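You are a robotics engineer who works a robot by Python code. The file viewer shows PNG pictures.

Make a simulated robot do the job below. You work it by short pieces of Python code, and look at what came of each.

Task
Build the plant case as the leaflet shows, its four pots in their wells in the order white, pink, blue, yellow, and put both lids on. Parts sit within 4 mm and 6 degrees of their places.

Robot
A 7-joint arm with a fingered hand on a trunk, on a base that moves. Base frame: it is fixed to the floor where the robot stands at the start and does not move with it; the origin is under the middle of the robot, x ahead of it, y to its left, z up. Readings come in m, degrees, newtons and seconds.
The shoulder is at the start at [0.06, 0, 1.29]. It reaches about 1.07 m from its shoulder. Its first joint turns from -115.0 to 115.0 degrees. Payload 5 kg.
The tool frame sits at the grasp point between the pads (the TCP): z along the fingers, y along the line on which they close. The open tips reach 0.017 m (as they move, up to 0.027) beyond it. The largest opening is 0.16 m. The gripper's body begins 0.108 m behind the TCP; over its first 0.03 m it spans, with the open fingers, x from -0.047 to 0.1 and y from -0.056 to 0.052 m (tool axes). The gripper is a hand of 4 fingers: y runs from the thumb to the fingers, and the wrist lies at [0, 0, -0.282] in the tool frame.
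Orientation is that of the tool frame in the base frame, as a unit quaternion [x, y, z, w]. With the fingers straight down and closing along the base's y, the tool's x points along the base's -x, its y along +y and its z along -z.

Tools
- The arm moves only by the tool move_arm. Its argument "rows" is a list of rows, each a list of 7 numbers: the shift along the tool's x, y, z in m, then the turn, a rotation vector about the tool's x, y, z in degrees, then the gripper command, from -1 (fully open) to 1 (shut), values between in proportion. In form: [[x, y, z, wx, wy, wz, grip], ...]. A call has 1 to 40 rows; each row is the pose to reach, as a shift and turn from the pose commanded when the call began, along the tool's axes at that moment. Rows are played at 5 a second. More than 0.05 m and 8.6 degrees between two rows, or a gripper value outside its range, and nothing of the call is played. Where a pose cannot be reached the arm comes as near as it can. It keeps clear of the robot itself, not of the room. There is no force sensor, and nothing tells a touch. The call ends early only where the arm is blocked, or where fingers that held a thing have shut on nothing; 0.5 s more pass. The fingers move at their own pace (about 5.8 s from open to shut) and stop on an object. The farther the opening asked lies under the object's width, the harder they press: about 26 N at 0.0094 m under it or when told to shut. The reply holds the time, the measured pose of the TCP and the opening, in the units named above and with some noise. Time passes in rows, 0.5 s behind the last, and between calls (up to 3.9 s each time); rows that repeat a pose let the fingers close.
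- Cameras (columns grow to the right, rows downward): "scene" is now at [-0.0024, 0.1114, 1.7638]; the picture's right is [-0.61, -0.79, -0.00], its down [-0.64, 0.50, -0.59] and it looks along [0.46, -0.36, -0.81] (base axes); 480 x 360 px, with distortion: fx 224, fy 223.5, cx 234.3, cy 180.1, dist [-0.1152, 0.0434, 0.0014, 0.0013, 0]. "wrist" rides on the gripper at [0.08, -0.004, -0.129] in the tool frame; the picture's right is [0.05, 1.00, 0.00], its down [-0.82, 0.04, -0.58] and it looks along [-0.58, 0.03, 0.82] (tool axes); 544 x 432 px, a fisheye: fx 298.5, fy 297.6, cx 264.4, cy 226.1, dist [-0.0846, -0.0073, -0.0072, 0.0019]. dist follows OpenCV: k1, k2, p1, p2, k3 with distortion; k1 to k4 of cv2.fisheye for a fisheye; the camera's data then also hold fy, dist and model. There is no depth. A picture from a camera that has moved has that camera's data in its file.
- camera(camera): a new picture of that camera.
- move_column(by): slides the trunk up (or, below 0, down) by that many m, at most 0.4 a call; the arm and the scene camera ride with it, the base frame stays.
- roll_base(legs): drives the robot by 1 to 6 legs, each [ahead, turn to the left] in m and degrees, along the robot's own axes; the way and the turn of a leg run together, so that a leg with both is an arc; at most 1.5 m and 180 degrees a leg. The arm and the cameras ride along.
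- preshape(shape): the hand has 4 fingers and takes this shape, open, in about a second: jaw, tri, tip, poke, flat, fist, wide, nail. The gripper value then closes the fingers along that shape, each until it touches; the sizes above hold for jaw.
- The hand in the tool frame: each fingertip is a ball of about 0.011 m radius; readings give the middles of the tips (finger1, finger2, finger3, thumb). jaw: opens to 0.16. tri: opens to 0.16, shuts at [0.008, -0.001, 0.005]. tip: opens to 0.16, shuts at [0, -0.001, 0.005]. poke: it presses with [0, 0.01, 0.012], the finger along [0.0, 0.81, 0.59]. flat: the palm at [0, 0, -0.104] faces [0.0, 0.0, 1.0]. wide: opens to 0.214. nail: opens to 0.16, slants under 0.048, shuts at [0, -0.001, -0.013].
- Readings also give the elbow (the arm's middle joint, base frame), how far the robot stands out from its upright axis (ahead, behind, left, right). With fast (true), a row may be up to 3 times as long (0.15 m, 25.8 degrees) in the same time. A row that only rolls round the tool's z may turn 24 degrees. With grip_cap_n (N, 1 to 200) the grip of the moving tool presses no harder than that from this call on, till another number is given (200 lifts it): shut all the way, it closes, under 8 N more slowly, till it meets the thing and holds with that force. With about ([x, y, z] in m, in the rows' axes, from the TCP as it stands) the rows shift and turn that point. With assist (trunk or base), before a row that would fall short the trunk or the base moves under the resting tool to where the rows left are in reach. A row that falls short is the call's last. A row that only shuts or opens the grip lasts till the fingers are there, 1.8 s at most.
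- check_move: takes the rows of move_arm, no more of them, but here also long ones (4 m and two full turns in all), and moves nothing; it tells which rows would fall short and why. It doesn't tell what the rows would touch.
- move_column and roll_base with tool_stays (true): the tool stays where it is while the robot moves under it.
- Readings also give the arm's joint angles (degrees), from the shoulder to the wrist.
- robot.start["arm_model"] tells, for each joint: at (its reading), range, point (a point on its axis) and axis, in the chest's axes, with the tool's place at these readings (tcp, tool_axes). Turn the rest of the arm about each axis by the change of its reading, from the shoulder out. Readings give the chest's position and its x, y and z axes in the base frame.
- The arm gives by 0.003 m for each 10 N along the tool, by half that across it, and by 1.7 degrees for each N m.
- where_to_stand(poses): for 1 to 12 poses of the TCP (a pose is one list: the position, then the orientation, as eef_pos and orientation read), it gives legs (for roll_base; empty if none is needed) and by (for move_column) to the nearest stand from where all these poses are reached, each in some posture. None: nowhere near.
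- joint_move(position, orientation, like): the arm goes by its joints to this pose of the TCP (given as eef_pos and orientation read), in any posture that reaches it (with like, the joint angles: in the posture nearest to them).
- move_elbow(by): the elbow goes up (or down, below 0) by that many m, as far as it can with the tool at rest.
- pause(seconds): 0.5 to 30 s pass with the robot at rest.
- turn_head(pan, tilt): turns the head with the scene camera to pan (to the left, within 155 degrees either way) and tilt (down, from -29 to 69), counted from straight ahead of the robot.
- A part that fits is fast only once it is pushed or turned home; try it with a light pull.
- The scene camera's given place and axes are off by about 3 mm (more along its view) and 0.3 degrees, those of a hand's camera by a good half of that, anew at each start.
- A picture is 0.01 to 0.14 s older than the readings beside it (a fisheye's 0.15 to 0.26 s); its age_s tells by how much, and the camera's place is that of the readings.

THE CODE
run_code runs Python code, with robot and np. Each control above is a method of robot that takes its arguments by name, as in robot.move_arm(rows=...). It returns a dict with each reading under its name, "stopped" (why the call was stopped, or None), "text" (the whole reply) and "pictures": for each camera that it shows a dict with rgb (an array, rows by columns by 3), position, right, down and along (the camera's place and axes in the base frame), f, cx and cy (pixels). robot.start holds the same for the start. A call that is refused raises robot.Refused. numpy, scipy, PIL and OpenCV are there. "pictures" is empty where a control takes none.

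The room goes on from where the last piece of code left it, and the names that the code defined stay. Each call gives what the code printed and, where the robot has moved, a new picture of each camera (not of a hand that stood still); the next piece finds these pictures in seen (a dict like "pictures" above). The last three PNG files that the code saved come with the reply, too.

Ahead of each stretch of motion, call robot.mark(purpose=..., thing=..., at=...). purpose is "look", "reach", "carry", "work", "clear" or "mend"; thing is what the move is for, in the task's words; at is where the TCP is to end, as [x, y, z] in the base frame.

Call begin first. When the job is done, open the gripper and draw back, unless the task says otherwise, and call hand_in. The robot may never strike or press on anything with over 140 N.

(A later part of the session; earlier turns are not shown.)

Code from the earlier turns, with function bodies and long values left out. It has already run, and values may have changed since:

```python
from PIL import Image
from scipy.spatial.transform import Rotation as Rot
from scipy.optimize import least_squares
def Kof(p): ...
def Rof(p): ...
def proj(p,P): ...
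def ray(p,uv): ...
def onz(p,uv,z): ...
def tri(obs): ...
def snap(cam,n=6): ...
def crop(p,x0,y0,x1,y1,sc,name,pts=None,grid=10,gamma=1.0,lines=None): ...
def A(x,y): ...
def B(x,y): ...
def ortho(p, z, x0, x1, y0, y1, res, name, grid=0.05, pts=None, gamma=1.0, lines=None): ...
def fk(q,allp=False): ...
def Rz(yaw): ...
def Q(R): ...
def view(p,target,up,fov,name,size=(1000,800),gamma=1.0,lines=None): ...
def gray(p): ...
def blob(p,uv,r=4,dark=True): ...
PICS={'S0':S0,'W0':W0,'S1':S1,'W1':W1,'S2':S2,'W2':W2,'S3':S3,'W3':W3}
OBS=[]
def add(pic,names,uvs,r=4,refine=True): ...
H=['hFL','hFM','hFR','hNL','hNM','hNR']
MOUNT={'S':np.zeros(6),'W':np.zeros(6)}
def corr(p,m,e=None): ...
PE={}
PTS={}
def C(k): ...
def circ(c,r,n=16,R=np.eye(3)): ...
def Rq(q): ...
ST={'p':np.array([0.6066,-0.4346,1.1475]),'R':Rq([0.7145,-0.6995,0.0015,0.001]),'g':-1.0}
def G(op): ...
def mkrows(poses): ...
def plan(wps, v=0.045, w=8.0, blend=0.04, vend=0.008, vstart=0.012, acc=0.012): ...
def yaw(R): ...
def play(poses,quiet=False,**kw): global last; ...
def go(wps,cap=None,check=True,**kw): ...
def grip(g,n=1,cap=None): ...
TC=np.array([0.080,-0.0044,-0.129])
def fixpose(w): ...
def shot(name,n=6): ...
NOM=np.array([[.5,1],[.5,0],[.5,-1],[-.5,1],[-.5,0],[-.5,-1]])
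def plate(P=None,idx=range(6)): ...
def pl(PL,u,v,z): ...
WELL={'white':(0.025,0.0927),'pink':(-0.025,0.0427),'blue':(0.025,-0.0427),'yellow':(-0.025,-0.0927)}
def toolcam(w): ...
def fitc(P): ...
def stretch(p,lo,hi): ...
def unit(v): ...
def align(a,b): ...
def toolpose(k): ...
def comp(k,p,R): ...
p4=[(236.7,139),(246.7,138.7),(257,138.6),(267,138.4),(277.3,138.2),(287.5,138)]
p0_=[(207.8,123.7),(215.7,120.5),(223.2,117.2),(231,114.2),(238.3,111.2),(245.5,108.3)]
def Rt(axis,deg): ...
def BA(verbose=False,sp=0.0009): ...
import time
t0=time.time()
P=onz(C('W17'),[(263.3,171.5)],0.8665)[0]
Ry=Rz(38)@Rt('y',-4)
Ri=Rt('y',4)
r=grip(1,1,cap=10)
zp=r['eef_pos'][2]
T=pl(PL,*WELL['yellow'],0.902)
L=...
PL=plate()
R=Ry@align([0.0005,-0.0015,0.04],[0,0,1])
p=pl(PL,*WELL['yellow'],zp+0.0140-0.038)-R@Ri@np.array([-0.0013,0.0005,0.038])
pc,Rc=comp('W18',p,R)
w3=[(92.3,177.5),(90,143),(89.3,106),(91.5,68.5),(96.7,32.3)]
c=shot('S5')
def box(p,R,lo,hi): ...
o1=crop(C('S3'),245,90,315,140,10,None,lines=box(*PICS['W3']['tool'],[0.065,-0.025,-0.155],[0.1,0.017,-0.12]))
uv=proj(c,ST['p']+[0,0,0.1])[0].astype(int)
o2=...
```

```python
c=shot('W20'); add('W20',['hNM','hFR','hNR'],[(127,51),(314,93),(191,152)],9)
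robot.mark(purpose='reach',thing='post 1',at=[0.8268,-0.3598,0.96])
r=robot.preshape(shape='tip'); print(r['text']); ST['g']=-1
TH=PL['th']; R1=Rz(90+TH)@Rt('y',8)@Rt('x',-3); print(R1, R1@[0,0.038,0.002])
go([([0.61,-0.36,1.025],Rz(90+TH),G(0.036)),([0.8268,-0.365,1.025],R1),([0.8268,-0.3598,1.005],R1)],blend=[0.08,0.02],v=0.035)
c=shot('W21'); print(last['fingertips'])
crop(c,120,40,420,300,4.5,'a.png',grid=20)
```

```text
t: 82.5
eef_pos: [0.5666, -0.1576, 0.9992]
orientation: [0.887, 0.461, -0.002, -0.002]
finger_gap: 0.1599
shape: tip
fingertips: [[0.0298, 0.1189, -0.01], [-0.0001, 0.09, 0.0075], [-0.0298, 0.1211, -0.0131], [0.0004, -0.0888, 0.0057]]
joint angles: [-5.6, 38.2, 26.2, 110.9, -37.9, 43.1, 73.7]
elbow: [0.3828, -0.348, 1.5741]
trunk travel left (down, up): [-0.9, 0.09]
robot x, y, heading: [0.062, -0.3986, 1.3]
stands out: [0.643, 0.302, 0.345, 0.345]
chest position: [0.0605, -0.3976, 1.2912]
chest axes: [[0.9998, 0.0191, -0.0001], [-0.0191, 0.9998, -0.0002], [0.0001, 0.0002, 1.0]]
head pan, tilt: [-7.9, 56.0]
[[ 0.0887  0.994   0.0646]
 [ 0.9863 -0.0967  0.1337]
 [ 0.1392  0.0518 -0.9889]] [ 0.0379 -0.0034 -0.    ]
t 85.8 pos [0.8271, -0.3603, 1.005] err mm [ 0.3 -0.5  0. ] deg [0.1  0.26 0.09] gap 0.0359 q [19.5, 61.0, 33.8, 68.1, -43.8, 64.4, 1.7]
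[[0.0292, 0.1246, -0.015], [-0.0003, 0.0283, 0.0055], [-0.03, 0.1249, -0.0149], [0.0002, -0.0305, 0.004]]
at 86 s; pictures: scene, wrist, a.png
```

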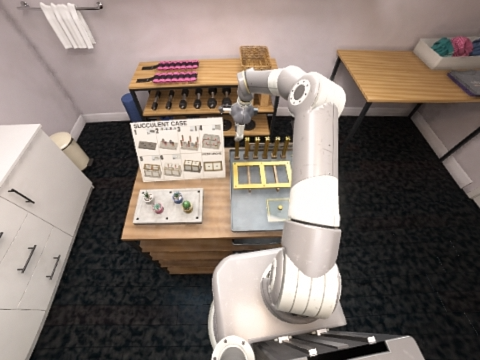

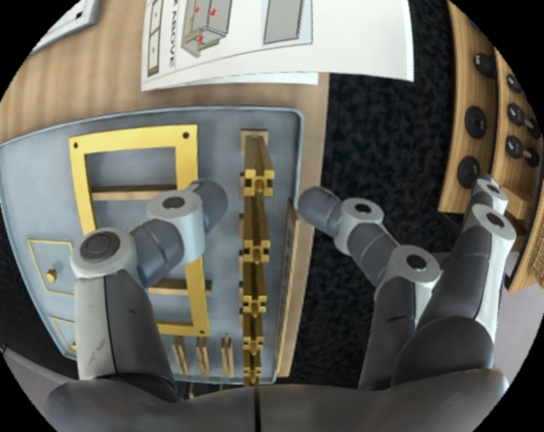

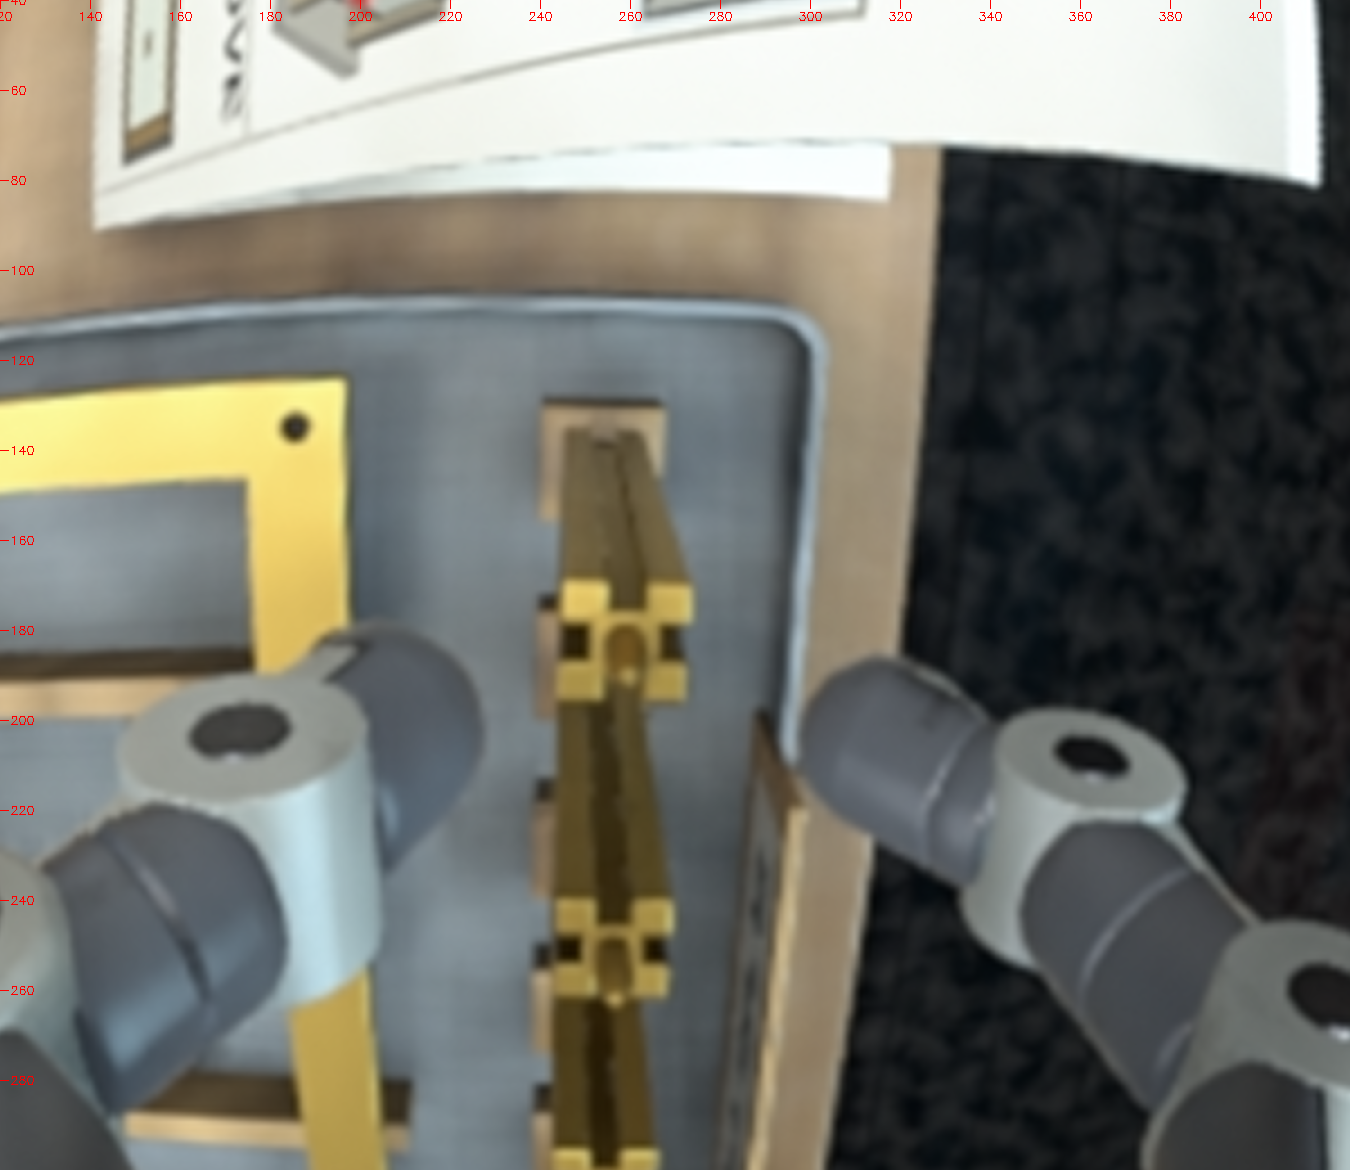

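```python
add('W21',['fFL','fNL'],[(185.5,134.7),(76,145)],6)
for i in range(6):
    o=[('S4',p4[i]),('S0',p0_[i])]+([('W3',w3[i])] if i<5 else [])
    for k,uv in o: add(k,['post%d'%i],[uv],refine=False)
add('W21',['post0','post1'],[(258.8,182.5),(256.1,250.7)],refine=False)
BA(); PL=plate(); c=C('W21'); print([PTS['post%d'%i] for i in range(6)],PE['W21'])
zt=PTS['post0'][2]
top=onz(c,[(245,169),(274,169.3),(272.3,195.5),(243.7,195.3)],zt); print(top,np.linalg.norm(top-np.roll(top,1,0),axis=1))
print(onz(c,[(245.7,135.5),(263,135.7)],0.84))
print('leaflet',tri([(c,(413.5,81)),(C('S0'),A(554,108)),(C('S3'),(80+626/4.4,80+162/4.4))]))
print('stand corner',tri([(c,(240.3,130.5)),(C('W3'),(135.2,151.8))]))
crop(c,225,120,295,210,12,'a.png')
ortho(c,zt,0.78,0.86,-0.64,-0.33,0.00022,'b.png',grid=0.02)
```

```text
[array([ 0.8273, -0.3595,  0.9685]), array([ 0.8227, -0.4091,  0.9685]), array([ 0.8187, -0.4587,  0.9679]), array([ 0.8138, -0.5083,  0.9684]), array([ 0.8088, -0.5577,  0.9694]), array([ 0.8084, -0.6107,  0.9655])] [ 0.0005 -0.      0.0004  0.0002  0.     -0.    ]
[[ 0.8193 -0.35    0.9685]
 [ 0.837  -0.3513  0.9685]
 [ 0.8354 -0.3688  0.9685]
 [ 0.8173 -0.3674  0.9685]] [0.0175 0.0178 0.0175 0.0181]
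[[ 0.8196 -0.3509  0.84  ]
 [ 0.8373 -0.3523  0.84  ]]
leaflet (array([ 0.8574, -0.2964,  1.0874]), [array([-4.6,  3.8]), array([-0.4, -0.3]), array([-0. ,  0.2])])
stand corner (array([ 0.8143, -0.3447,  0.8421]), [array([-0.1, -0.1]), array([-0.1, -0.1])])
at 86 s; pictures: a.png, b.png
```

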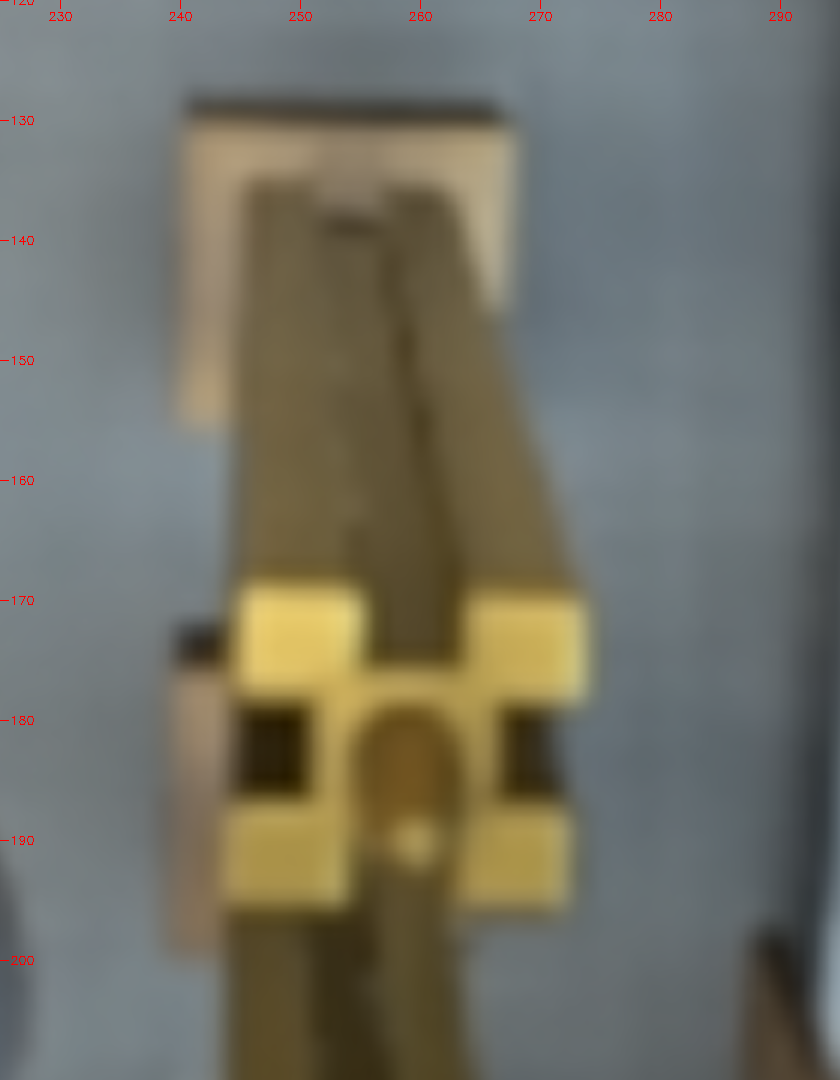

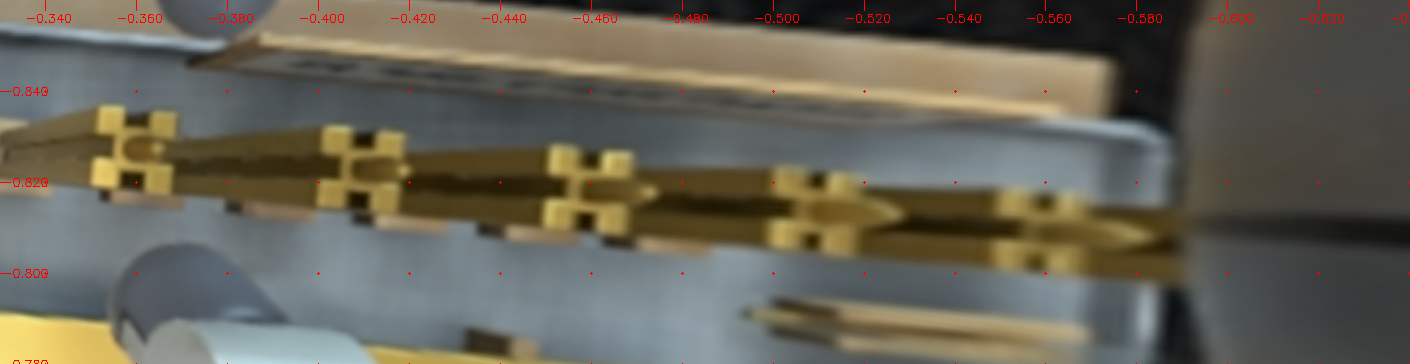

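```python
PINCH=np.array([0,-0.001,0.005])
P=PTS['post0'].copy(); P[2]=0.953
pc,Rc=comp('W21',P-R1@PINCH,R1)
go([(pc,Rc,G(0.028))],vend=0.004,acc=0.006)
c=shot('W22'); print(last['fingertips'])
from scipy.ndimage import map_coordinates, gaussian_filter
def edgefit(cam,edges,p,R,prior=(0.003,3.0),search=(5,3,2,1.5),step=2.0,minG=4,extra=None,verbose=True):
    # edges: (a,b[,sign]) in the object's axes; fits the object's pose to the picture's edges
    im=cam['rgb'].astype(np.float32); x=np.zeros(6); p=np.array(p,float)
    pose=lambda x:(p+x[:3],R@Rot.from_rotvec(x[3:]).as_matrix())
    S=[];D=[];SG=[];ID=[]
    for j,e in enumerate(edges):
        a,b=np.array(e[0],float),np.array(e[1],float); l=np.linalg.norm(np.diff(proj(cam,[p+R@a,p+R@b]),axis=0)); n=max(2,int(l/step))
        for t in (np.arange(n)+.5)/n: S.append(a+t*(b-a)); D.append(unit(b-a)); SG.append(e[2] if len(e)>2 else None); ID.append(j)
    S=np.array(S);D=np.array(D);ID=np.array(ID)
    for rad in search:
        pp,RR=pose(x); u=proj(cam,pp+S@RR.T); d=proj(cam,pp+(S+1e-4*D)@RR.T)-u; d/=np.linalg.norm(d,axis=1)[:,None]; nrm=np.c_[-d[:,1],d[:,0]]
        ts=np.arange(-rad,rad+.01,0.1)
        def samp(o):
            q=u[:,None]+nrm[:,None]*(ts+o)[None,:,None]
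            return np.stack([map_coordinates(im[...,ch],[q[...,1],q[...,0]],order=1,mode='nearest') for ch in range(3)],-1)
        gv=(samp(0.9)+samp(0.4)-samp(-0.4)-samp(-0.9))/2; g=np.linalg.norm(gv,axis=-1)
        k=(g*np.exp(-0.25*(ts/rad)**2)).argmax(1); gm=g[np.arange(len(k)),k]
        ok=(gm>minG)&(k>0)&(k<len(ts)-1)&(u[:,0]>3)&(u[:,0]<540)&(u[:,1]>3)&(u[:,1]<380); tg=u+nrm*ts[k][:,None]; wt=ok*np.minimum(1,gm/15)
        def f(x):
            pp,RR=pose(x); r=((proj(cam,pp+S@RR.T)-tg)*nrm).sum(1)*wt/0.4
            return np.r_[r,x[:3]/np.array(prior[0]),x[3:]/np.radians(prior[1]),extra(pp,RR) if extra else []]
        o=least_squares(f,x,x_scale=1e-3,loss='cauchy' if rad<=3 else 'soft_l1'); x=o.x
    pp,RR=pose(x); r=((proj(cam,pp+S@RR.T)-tg)*nrm).sum(1)
    if verbose: print('fit: used',ok.sum(),'of',len(ok),'median px',np.round(np.median(np.abs(r[ok])),2))
    return pp,RR
def world(edges,p,R): return [(p+R@np.array(e[0]),p+R@np.array(e[1])) for e in edges]
hw=0.009; gw=0.0026; PLEN=0.1262
# post axes like the tool's: origin at the middle of the top face, z down, x toward the camera
def post_top(m=0.0008):
    E=[]
    for s_ in(1,-1):
        for t in(1,-1):
            E+=[([s_*hw,t*(gw+m),0],[s_*hw,t*(hw-m),0]),([t*(gw+m),s_*hw,0],[t*(hw-m),s_*hw,0]),([s_*(0.005+m),t*gw,0],[s_*(hw-m),t*gw,0]),([t*gw,s_*(0.005+m),0],[t*gw,s_*(hw-m),0])]
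    return E
POST=post_top()+[([hw,t*hw,0.02],[hw,t*hw,PLEN-0.006]) for t in(1,-1)]+[([hw,t*(gw+.001),PLEN],[hw,t*(hw-.001),PLEN]) for t in(1,-1)]*2
def inhand(k,pw,Rw):
    pt,Rt_=toolpose(k); return Rt_.T@(np.array(pw)-pt),Rt_.T@Rw
def rv(R): return np.round(np.degrees(Rot.from_matrix(R).as_rotvec()),2)
tc=toolcam(PICS['W21']); pi,Ri=inhand('W21',PTS['post0'],Rz(90+TH)); print(pi,rv(Ri)); pi,Ri=edgefit(tc,POST,pi,Ri); print(pi,rv(Ri))
tc=toolcam(PICS['W22']); pi,Ri=inhand('W22',PTS['post0'],Rz(90+TH)); print(pi,rv(Ri))
pi,Ri=edgefit(tc,POST,pi,Ri); print(pi,rv(Ri),'at pinch',pi+Ri@[0,0,0.0155])
crop(tc,200,125,330,240,9,'a.png',lines=world(POST,pi,Ri))
```

```text
t 86.8 pos [0.8285, -0.3608, 0.955] err mm [ 1.3 -1.  -2.6] deg [0.12 0.12 0.19] gap 0.0283 q [18.8, 64.9, 32.4, 67.9, -43.6, 59.3, 3.5]
[[0.0292, 0.1246, -0.015], [-0.0004, 0.0238, 0.0063], [-0.0299, 0.1237, -0.0155], [0.0, -0.0255, 0.0037]]
[-0.0044 -0.0021  0.0366] [ 2.71 -8.09 -0.1 ]
fit: used 68 of 73 median px 0.19
[-0.0052 -0.0022  0.0381] [ 3.82 -5.83  0.9 ]
[ 0.0031 -0.0006 -0.0132] [ 3.19 -8.   -0.13]
fit: used 98 of 98 median px 0.19
[ 0.0011 -0.0006 -0.0077] [ 3.39 -7.85  0.32] at pinch [-0.001  -0.0015  0.0077]
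at 87 s; pictures: scene, wrist, a.png
```

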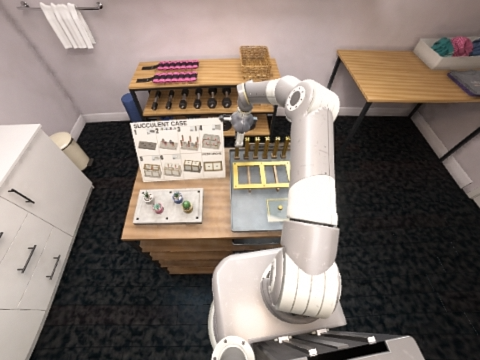

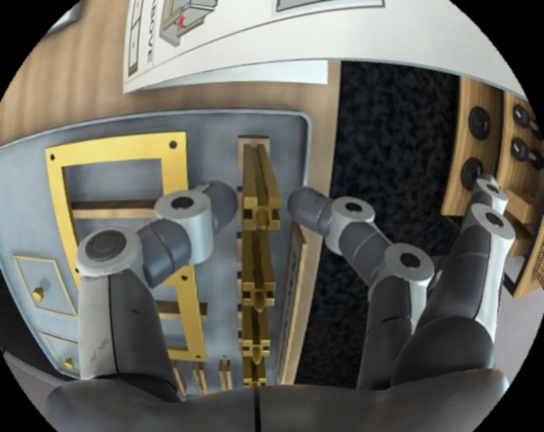

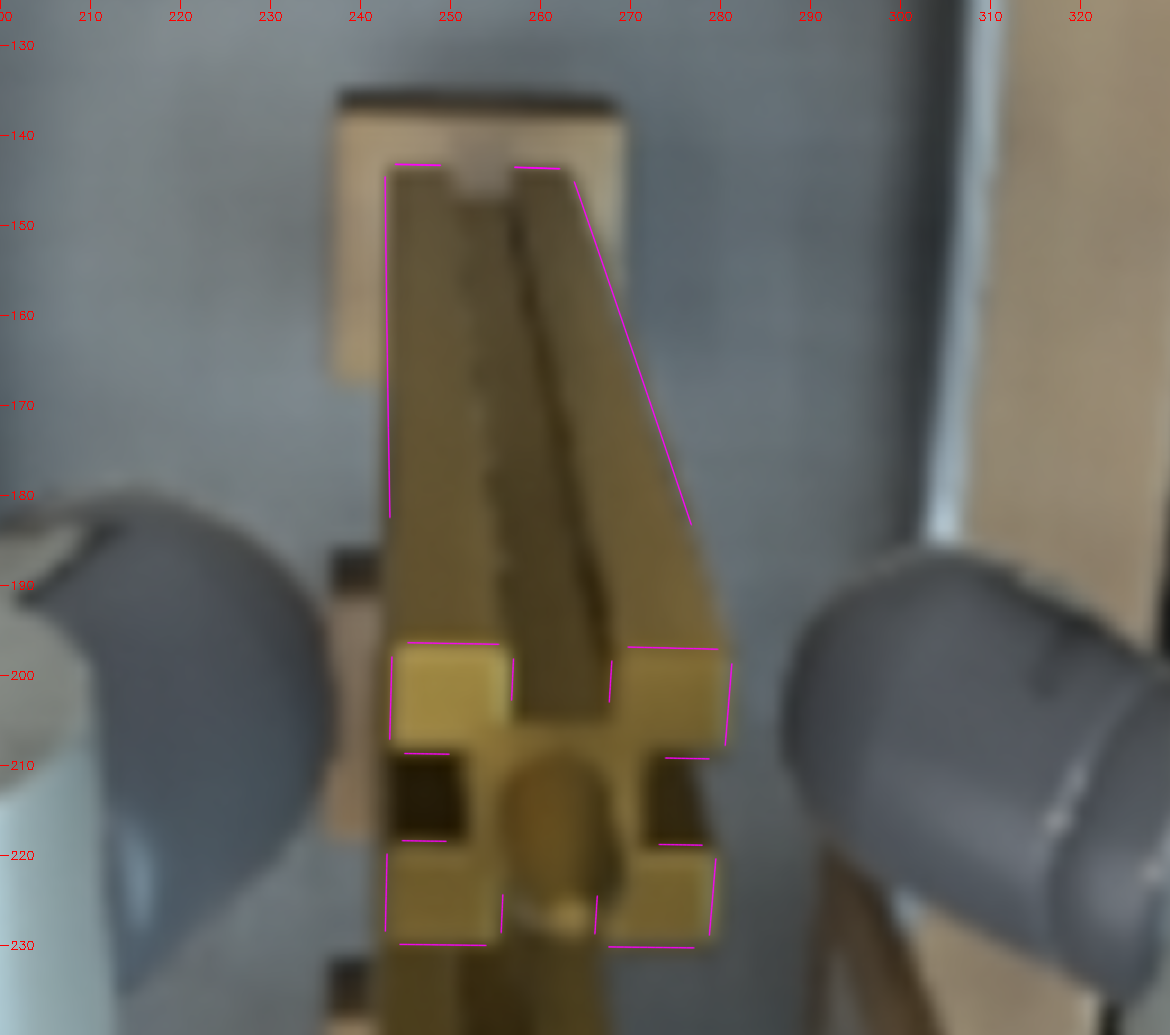

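```python
add('W22',['fFL','fNL'],[(173,145),(53,157)],6); add('W22',['fFM'],[(184,278)],4)
add('W22',['post0'],proj(tc,pi),refine=False); BA(); print(PTS['post0'],PE['W22'])
def mkpost():
    global POST
    POST=post_top()+[([hw,t*hw,0.02],[hw,t*hw,PLEN-0.006]) for t in(1,-1)]+[([hw,t*(gw+.001),PLEN],[hw,t*(hw-.001),PLEN]) for t in(1,-1)]*2
p0i,R0i=inhand('W22',PTS['post0'],Rz(90+TH)); print(p0i)
for hw in [0.0086,0.0087,0.0088,0.0089]:
    gw=0.0026; mkpost(); a,b=edgefit(tc,POST,p0i,R0i,prior=(0.005,3)); print(hw,a,rv(b))
grip(1,1,cap=22)
c=shot('W23'); pg=ST['p'].copy()
robot.mark(purpose='carry',thing='post 1',at=list(PTS['hFL']+[0,0,0.115]))
go([(ST['p']+[0,0,0.035],None)],vstart=0.004,acc=0.003)
c=shot('W24'); print(last['fingertips'])
Image.fromarray(np.hstack([crop(PICS[k],215,120,310,240,7,None) for k in['W23','W24']])).save('a.png')
```

```text
[ 0.8275 -0.3594  0.9682] [ 0.0001  0.0001  0.0028 -0.      0.0007  0.0001]
[ 0.0027 -0.0005 -0.0101]
fit: used 94 of 95 median px 0.19
0.0086 [ 0.0047 -0.0006 -0.013 ] [ 3.36 -8.38 -0.35]
fit: used 94 of 95 median px 0.16
0.0087 [ 0.0038 -0.0006 -0.0117] [ 3.37 -8.25 -0.31]
fit: used 95 of 95 median px 0.16
0.0088 [ 0.0029 -0.0006 -0.0104] [ 3.36 -8.13  0.08]
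fit: used 96 of 96 median px 0.2
0.0089 [ 0.0019 -0.0006 -0.0089] [ 3.39 -7.97  0.15]
t 88.3 pos [0.8283, -0.3608, 0.9549] err mm [ 1.1 -1.  -2.7] deg [0.12 0.12 0.19] gap 0.0143 q [18.8, 64.9, 32.4, 68.0, -43.6, 59.2, 3.6]
tips [[0.0298, 0.1099, -0.004], [-0.0004, 0.0161, 0.0067], [-0.03, 0.1105, -0.0037], [0.0004, -0.0187, 0.0034]]
t 90.0 pos [0.8283, -0.3605, 0.9922] err mm [ 1.1 -0.7 -0.4] deg [ 0.12 -0.04  0.09] gap 0.0143 q [19.1, 61.6, 32.8, 68.5, -42.9, 62.2, 2.2]
[[0.0295, 0.0939, 0.0039], [-0.0004, 0.0161, 0.0067], [-0.0308, 0.095, 0.0048], [0.0004, -0.0187, 0.0034]]
at 90 s; pictures: scene, wrist, a.png
```

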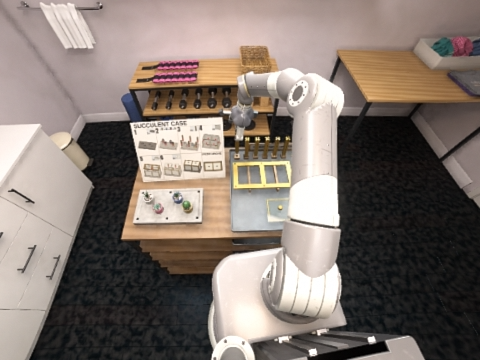

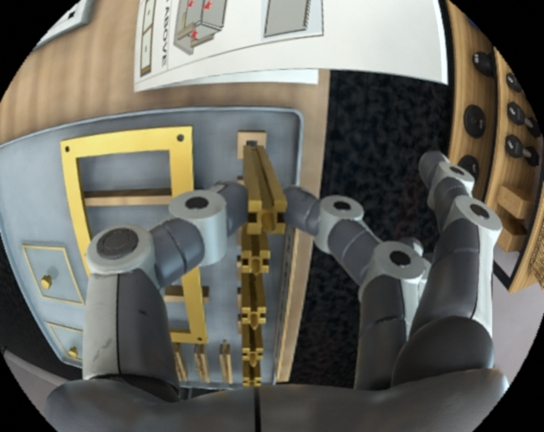

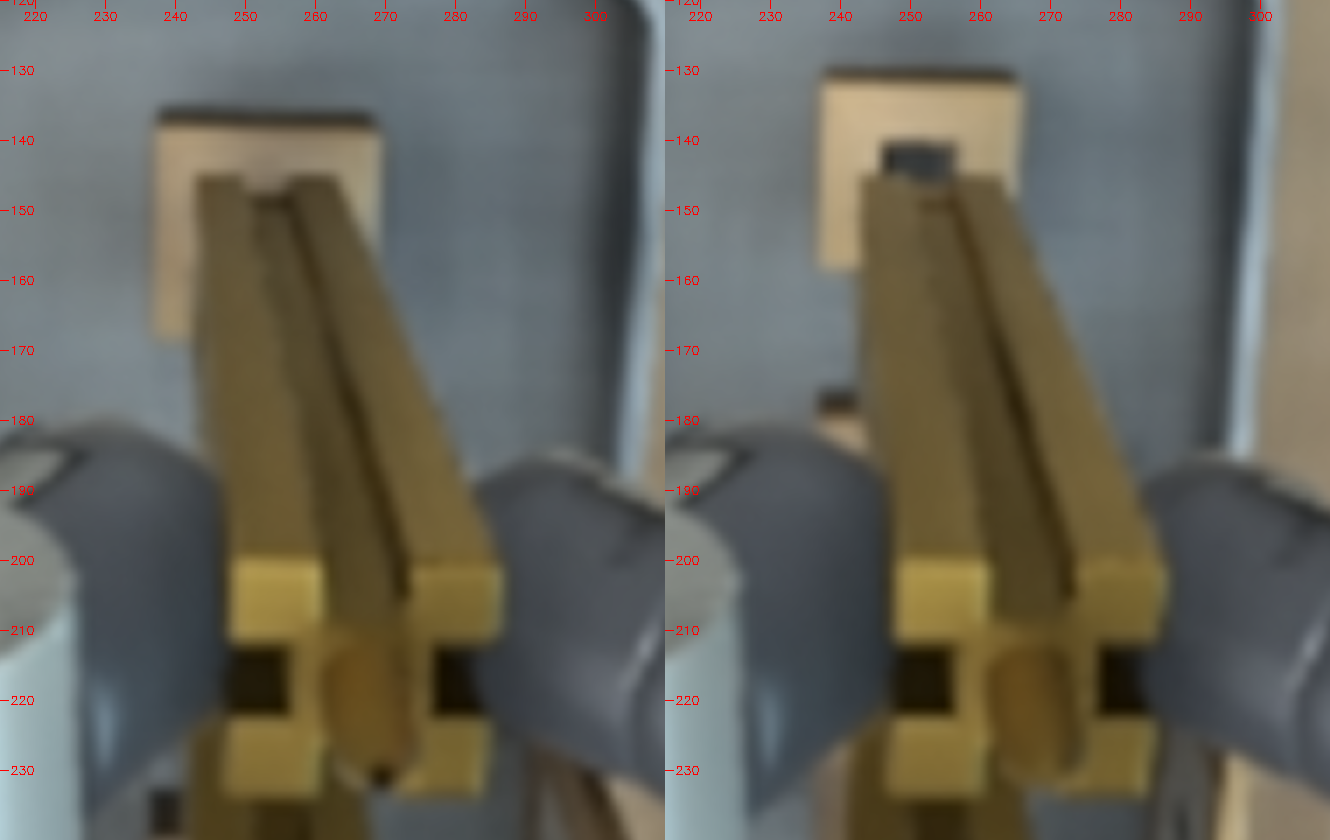

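```python
for k in sorted([k for k in PE if k[0]=='W' and 'cmd' in PICS[k]],key=lambda k:int(k[1:])):
    pt,Rt_=toolpose(k); w=PICS[k]
    print(k,sum(o[0]==k for o in OBS),'true-cmd',np.round((pt-w['cmd'][0])*1000,1),rv(Rt_@w['cmd'][1].T),'true-meas',np.round((pt-w['meas'][0])*1000,1),'true-cam',np.round((pt+Rt_@TC-w['raw'][0])*1000,1))
hw=0.0088; mkpost()
a,b=edgefit(toolcam(PICS['W24']),POST,[0.002,0.0015,-0.011],Rot.from_rotvec(np.radians([4.3,-8,0])).as_matrix(),search=(3,2,1.5)); print(a,rv(b),'pinch',a+b@[0,0,0.016],'foot',a+b@[0,0,PLEN])
crop(toolcam(PICS['W24']),200,125,330,240,9,'a.png',lines=world(POST,a,b))
c=shot('S6'); crop(c,215,115,300,170,14,'b.png')
```

```text
W4 6 true-cmd [ 0.8  0.3 -1.2] [0.11 0.03 0.05] true-meas [-0.4 -0.1 -0.5] true-cam [-0.5  0.5  0.5]
W5 3 true-cmd [ 1.  -0.2 -1.9] [ 0.14 -0.1  -0.08] true-meas [ 0.2 -0.3 -0.1] true-cam [-2.4  0.7  0.6]
W6 3 true-cmd [ 1.8 -0.1 -0.8] [ 0.2  -0.24  0.07] true-meas [-0.2 -0.   0.2] true-cam [-2.7  2.   2.2]
W8 2 true-cmd [ 1.1  1.1 -0.3] [0.22 0.02 0.01] true-meas [-0.4  0.8  0.5] true-cam [-1.8 -0.7 -0.6]
W9 6 true-cmd [ 1.5 -0.4 -0.8] [ 0.03 -0.06  0.16] true-meas [-0.1  1.  -1.6] true-cam [-1.   2.7 -0.8]
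W11 2 true-cmd [0.1 0.7 0.5] [ 0.13 -0.19 -0.05] true-meas [ 0.1 -0.1  0.3] true-cam [-1.1  1.1  0.2]
W12 4 true-cmd [ 0.8  0.3 -0. ] [-0.14  0.15 -0.09] true-meas [ 0.6 -1.2 -0.1] true-cam [-1.   0.7  0.9]
W13 4 true-cmd [2.4 0.4 1. ] [ 0.28 -0.04  0.28] true-meas [-0.1 -1.1 -0. ] true-cam [-1.6  1.9  0. ]
W14 1 true-cmd [0.8 0.6 0.8] [ 0.07 -0.08 -0.  ] true-meas [-0.5  0.7  0.3] true-cam [-0.1  0.4  1.3]
W15 3 true-cmd [-0.4  0.3 -1. ] [ 0.1  -0.03 -0.06] true-meas [ 1.4  0.6 -0.1] true-cam [-1.   0.1  0.3]
W16 1 true-cmd [ 1.   1.3 -1.3] [-0.08  0.04  0.08] true-meas [-0.6 -0.1  0. ] true-cam [-0.4  1.2 -0.3]
W17 2 true-cmd [ 1.2  0.7 -0.7] [ 0.21 -0.22  0.22] true-meas [-0.9  0.7  0.5] true-cam [-2.2  0.6  0.4]
W18 2 true-cmd [ 1.9 -0.3 -1.6] [0.04 0.1  0.15] true-meas [ 1.  -1.5  0.2] true-cam [-1.1  0.9  0.1]
W20 3 true-cmd [1.3 0.6 0.1] [0.16 0.19 0.1 ] true-meas [-0.5  0.6 -1.1] true-cam [-2.2 -0.9  0.7]
W21 4 true-cmd [ 0.9 -0.5  0.2] [0.11 0.26 0.14] true-meas [0.6 0.  0.2] true-cam [-1.2 -0.3  2.4]
W22 4 true-cmd [ 1.3 -1.   0.2] [0.1  0.11 0.21] true-meas [-0.   0.1  2.8] true-cam [-1.4 -1.4  2. ]
fit: used 90 of 96 median px 0.19
[ 0.0031  0.0017 -0.0134] [ 4.6  -8.25 -0.56] pinch [0.0008 0.0004 0.0024] foot [-0.0151 -0.0083  0.1111]
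at 90 s; pictures: a.png, b.png
```

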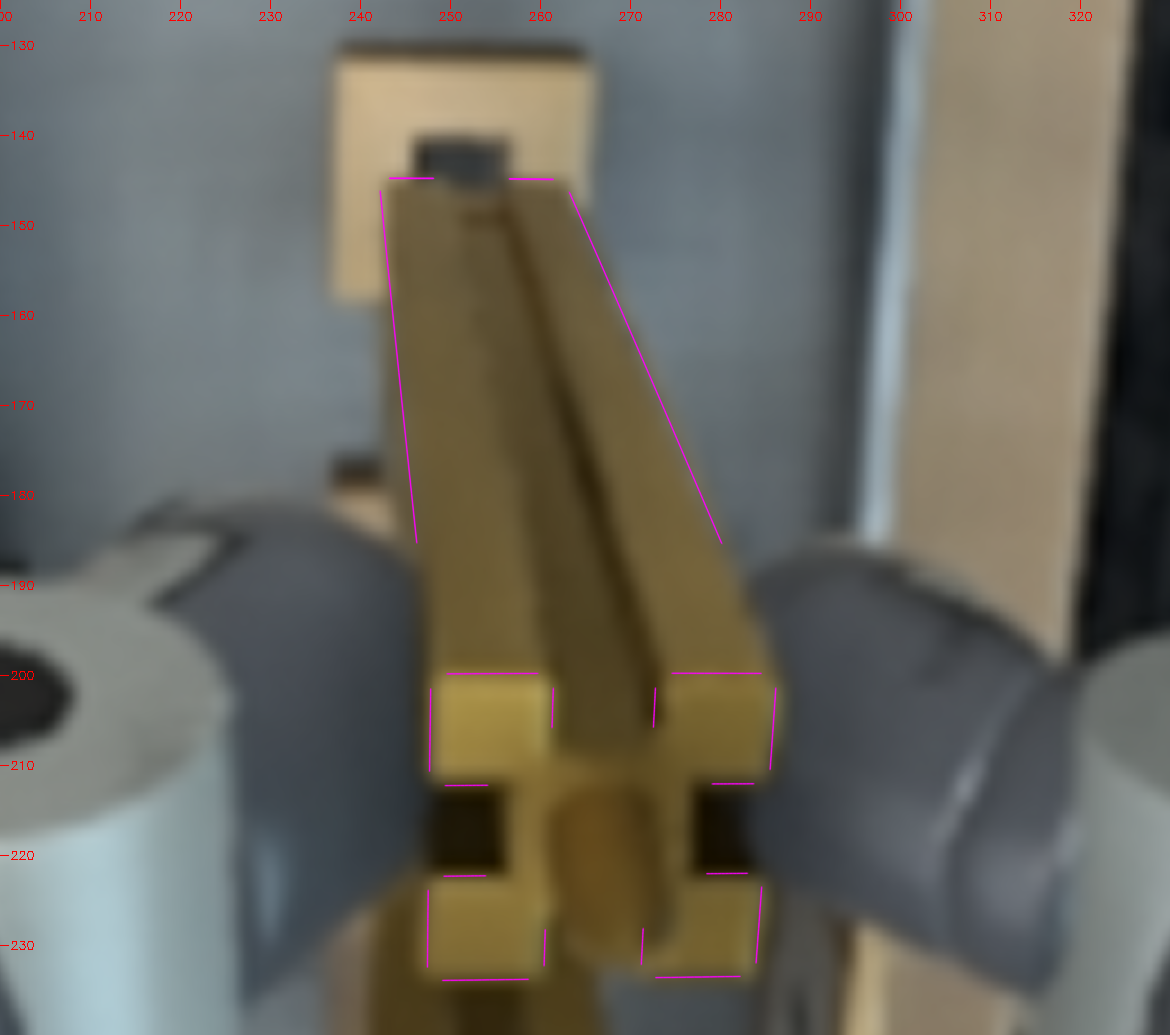

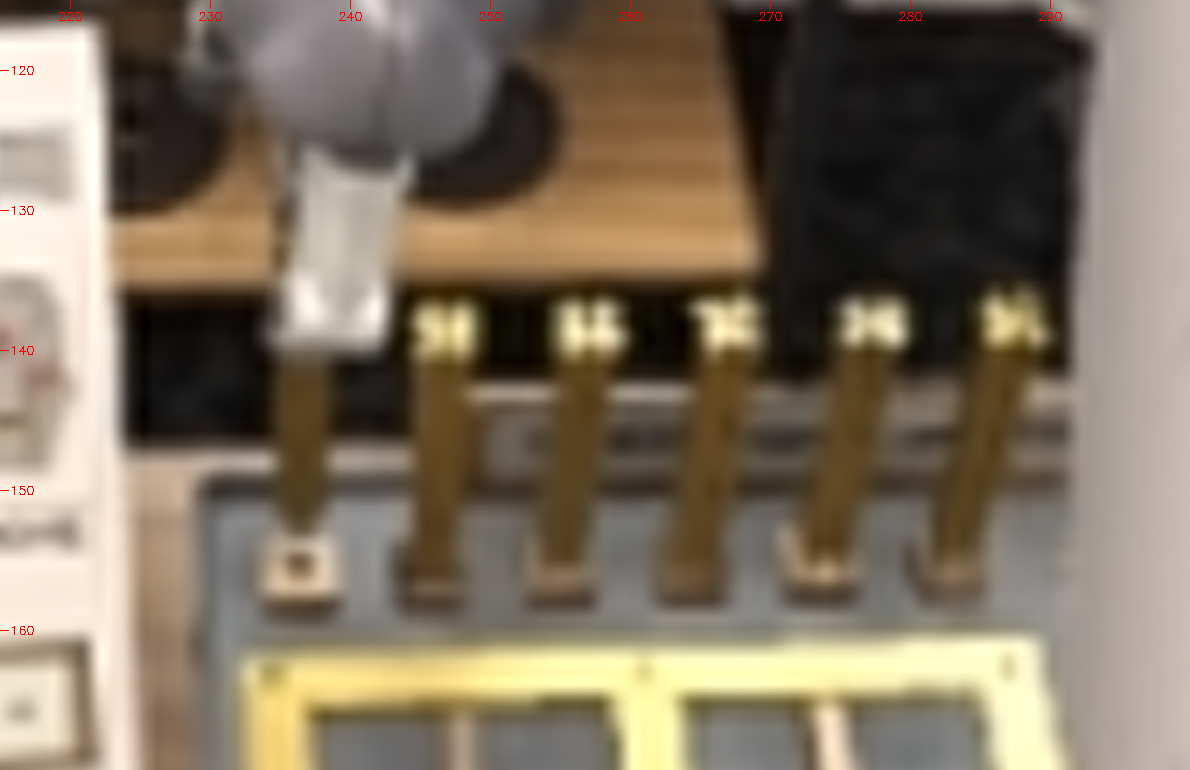

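```python
BIAS=np.array([0.0011,0.0002,-0.0005]); RB=Rot.from_rotvec(np.radians([0.1,0,0.07])).as_matrix()
def nom(p,R): return np.array(p)-BIAS,RB.T@R
def fitpost(k,a,b,show='a.png'):
    tc=toolcam(PICS[k]); tp=np.array(PICS[k]['tips']); mid=(tp[1]+tp[3])/2; mid[0]=0.0003
    ex=lambda p,R:[(R.T@(mid-p))[0]/0.00015]
    a,b=edgefit(tc,POST,a,b,prior=([0.003,0.003,0.001],3),search=(5,3,2,1.5),extra=ex); print(a,rv(b),'foot',a+b@[0,0,PLEN])
    if show: crop(tc,200,115,330,245,8,show,lines=world(POST,a,b))
    return a,b
def postpose(h,a,b,dz):
    Ro=Rz(90+PL['th']); R=Ro@b.T; return PTS[h]*[1,1,0]+[0,0,PL['z']+dz]-R@(a+b@[0,0,PLEN]),R
def sq(c,h):
    t=np.radians(PL['th']); R=Rot.from_rotvec([0,0,t]).as_matrix(); P=[c+R@np.array([x*h,y*h,0]) for x,y in[(1,1),(1,-1),(-1,-1),(-1,1)]]; return [(P[i],P[(i+1)%4]) for i in range(4)]
a,b=fitpost('W24',a,b,None)
p,R=nom(*postpose('hNL',a,b,0.022))
robot.mark(purpose='carry',thing='post 1',at=list(p-[0,0,0.022]))
go([([0.80,-0.365,1.03],None),([0.60,-0.33,1.07],R),([p[0]-0.005,p[1]-0.02,1.07],R),(p+[0,0,0.03],R),(p,R)],blend=[0.03,0.09,0.06,0.02],vend=0.004)
c=shot('W25'); print(last['fingertips'])
a,b=fitpost('W25',a,b)
crop(c,120,60,520,390,3.4,'b.png',lines=sum([sq(PTS[h],0.005) for h in H],[]),grid=20)
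c=shot('S7'); crop(c,115,175,175,235,14,'c.png',lines=box(toolpose('W25')[0]+toolpose('W25')[1]@a,toolpose('W25')[1]@b,[-hw,-hw,0],[hw,hw,PLEN]))
```

```text
fit: used 91 of 97 median px 0.18
[ 0.003   0.0017 -0.0133] [ 4.6  -8.23 -0.57] foot [-0.0151 -0.0083  0.1112]
t 94.5 pos [0.5129, 0.1304, 0.9845] err mm [-0.   1.6  0. ] deg [ 0.21  0.1  -0.06] gap 0.0143 q [-31.1, 52.0, 30.2, 89.1, -49.1, 45.3, 72.5]
[[0.0295, 0.0939, 0.0039], [-0.0004, 0.0161, 0.0067], [-0.0308, 0.095, 0.0048], [0.0004, -0.0187, 0.0034]]
fit: used 89 of 97 median px 0.12
[ 0.003   0.0017 -0.0134] [ 4.58 -8.27 -0.3 ] foot [-0.0151 -0.0083  0.111 ]
at 95 s; pictures: scene, wrist, a.png, b.png, c.png
```

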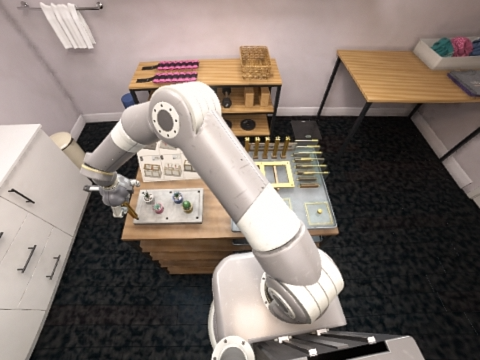

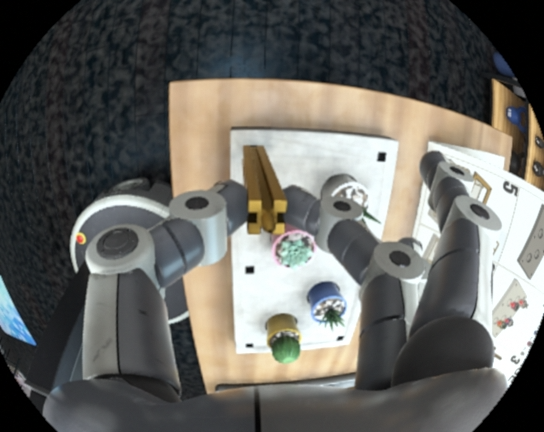

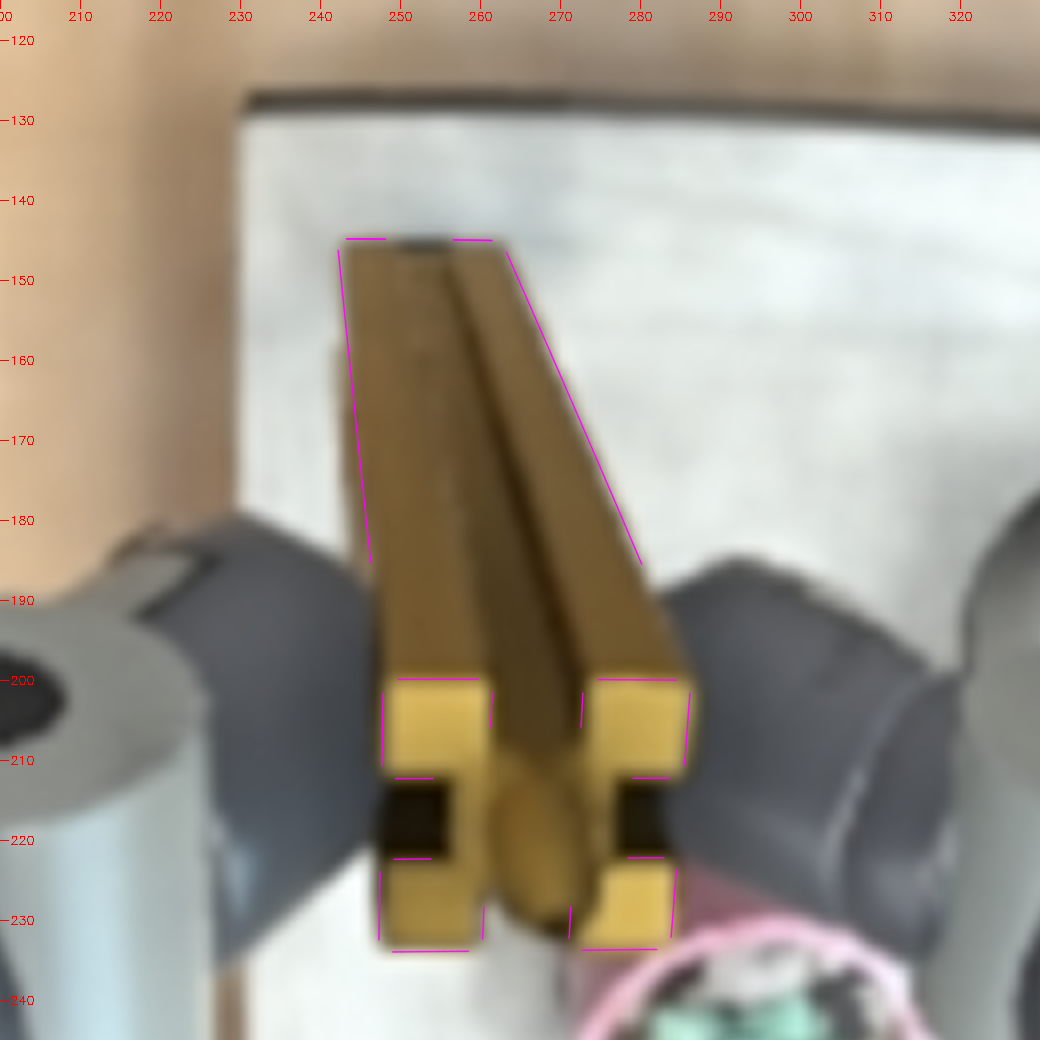

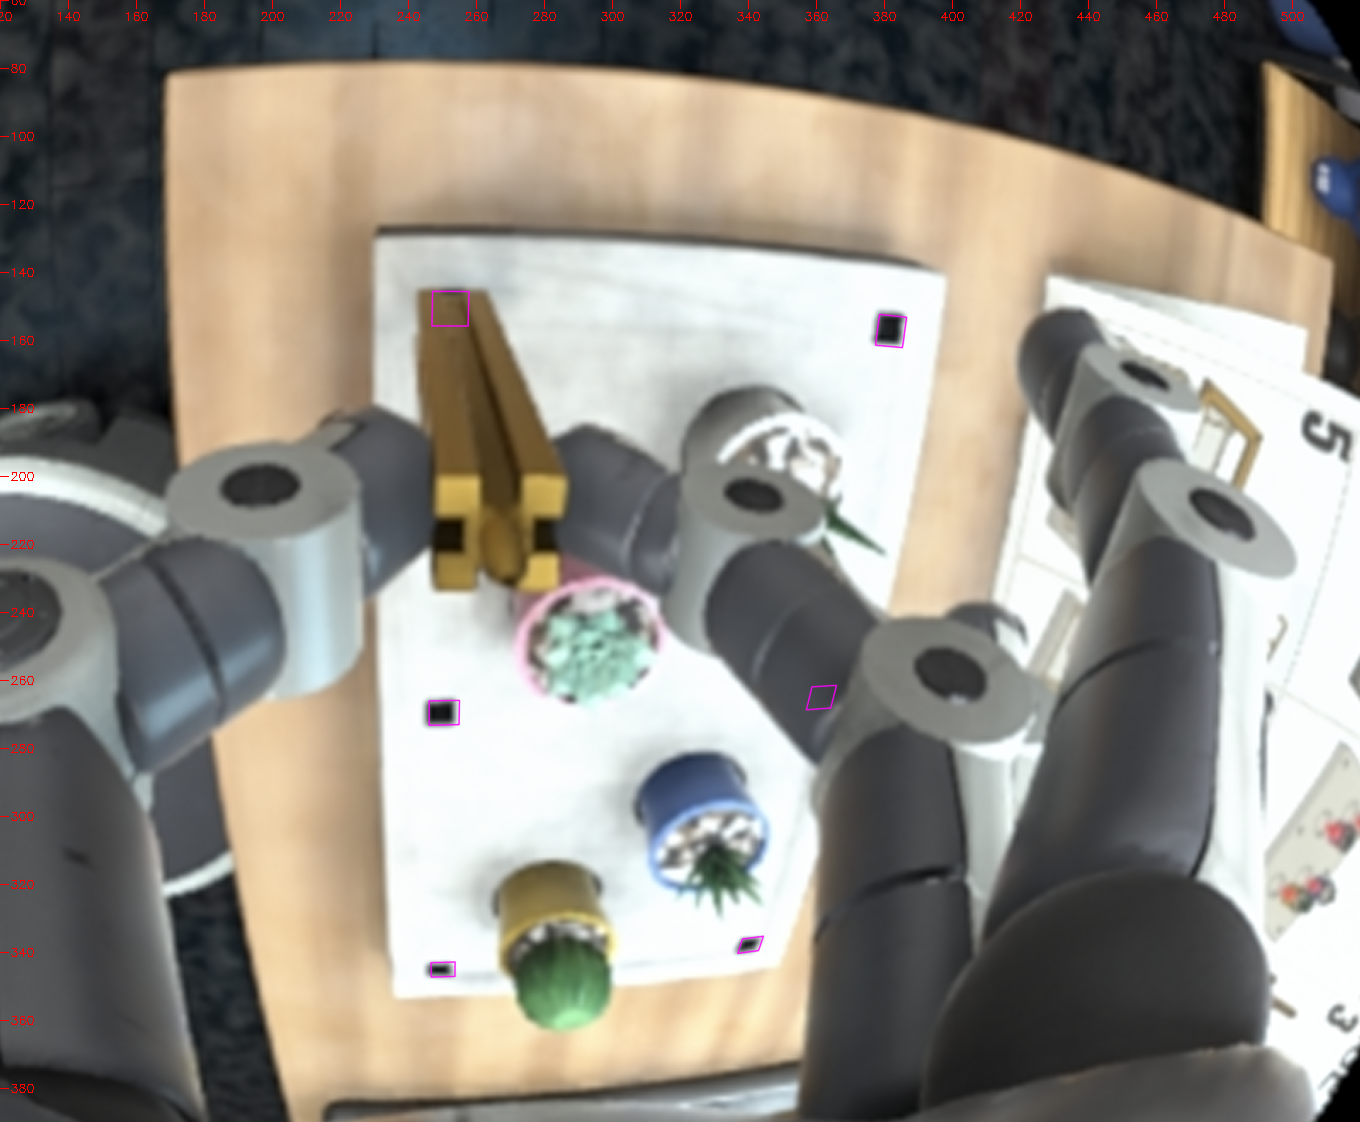

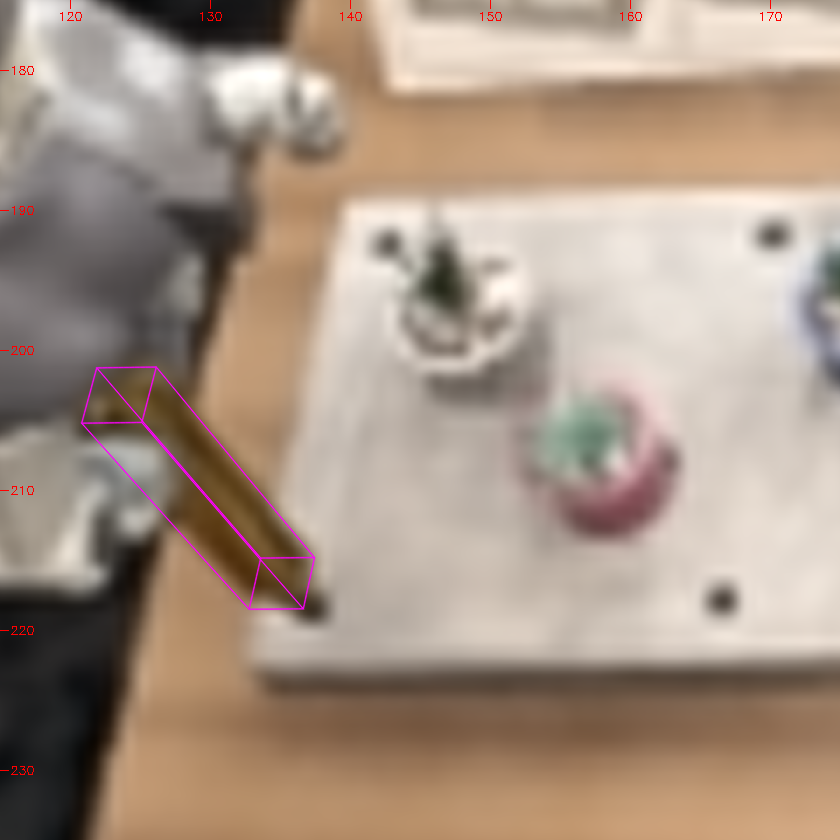

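```python
def loc(k,hs,pts=None):
    # pose of this picture from the holes that are free (and other known points)
    w=PICS[k]; c=C(k); obs=[]
    for h in hs:
        uv=proj(c,PTS[h])[0]; rr=int(np.ceil(np.abs(proj(c,[x[0] for x in sq(PTS[h],0.005)])-uv).max()*1.45))+1
        b_=blob(w,uv,rr)
        if b_ is not None and np.linalg.norm(b_-uv)<4: obs.append((PTS[h],b_)); OBS.append((k,h,b_))
    obs+=pts or []
    pc,Rc=w['cmd']; Rc=RB@Rc; e0=np.r_[(pc+BIAS+Rc@TC-w['position'])*0.6,Rot.from_matrix(Rc@w['tool'][1].T).as_rotvec()*0.2]
    def f(e): return np.r_[((proj(corr(w,MOUNT['W'],e),[o[0] for o in obs])-[o[1] for o in obs])/0.25).ravel() if obs else [],(e[:3]-e0[:3])/0.0008,(e[3:]-e0[3:])/np.radians(0.08)]
    o=least_squares(f,e0,x_scale=1e-3,loss='soft_l1'); PE[k]=o.x; print('loc',len(obs),np.round(o.x[:3]*1000,2),'res px',np.round(o.fun[:-6]*.25,2))
def report(k,h,a,b):
    pt,Rt_=toolpose(k); f=pt+Rt_@(a+b@[0,0,PLEN]); print('foot-hole mm',np.round((f-PTS[h]*[1,1,0]-[0,0,PL['z']])*1000,2),'lean',rv(Rt_@b@Rz(90+PL['th']).T))
loc('W25',['hFL','hNM','hNR','hFR']); report('W25','hNL',a,b)
p,R=comp('W25',*postpose('hNL',a,b,0.0))
robot.mark(purpose='work',thing='post 1',at=list(p))
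go([(p+[0,0,0.019],R),(p+[0,0,0.003],R)],blend=0.002,v=0.005,vstart=0.002,vend=0.003)
c=shot('W26'); print(last['fingertips']); a2,b2=fitpost('W26',a,b); loc('W26',['hFL','hNM','hNR','hFR']); report('W26','hNL',a2,b2)
```

```text
loc 4 [ 0.94 -0.78 -0.76] res px [-0.05  0.12 -0.06 -0.14  0.09 -0.06  0.11  0.08]
foot-hole mm [-0.13  0.67 21.94] lean [ 0.05  0.02 -0.33]
t 95.7 pos [0.5132, 0.13, 0.9665] err mm [0.2 1.7 0.9] deg [0.16 0.17 0.1 ] gap 0.0143 q [-31.6, 53.8, 29.3, 88.9, -49.4, 43.5, 73.2]
[[0.0295, 0.0939, 0.0039], [-0.0004, 0.0161, 0.0067], [-0.0308, 0.095, 0.0048], [0.0004, -0.0187, 0.0034]]
fit: used 88 of 97 median px 0.1
[ 0.0032  0.0018 -0.0137] [ 4.88 -8.29  0.17] foot [-0.015  -0.009   0.1107]
loc 4 [ 1.72 -1.1  -1.45] res px [ 0.    0.08  0.03  0.01  0.03 -0.06  0.   -0.09]
foot-hole mm [0.16 0.06 3.52] lean [-0.    0.4  -0.29]
at 96 s; pictures: scene, wrist, a.png
```

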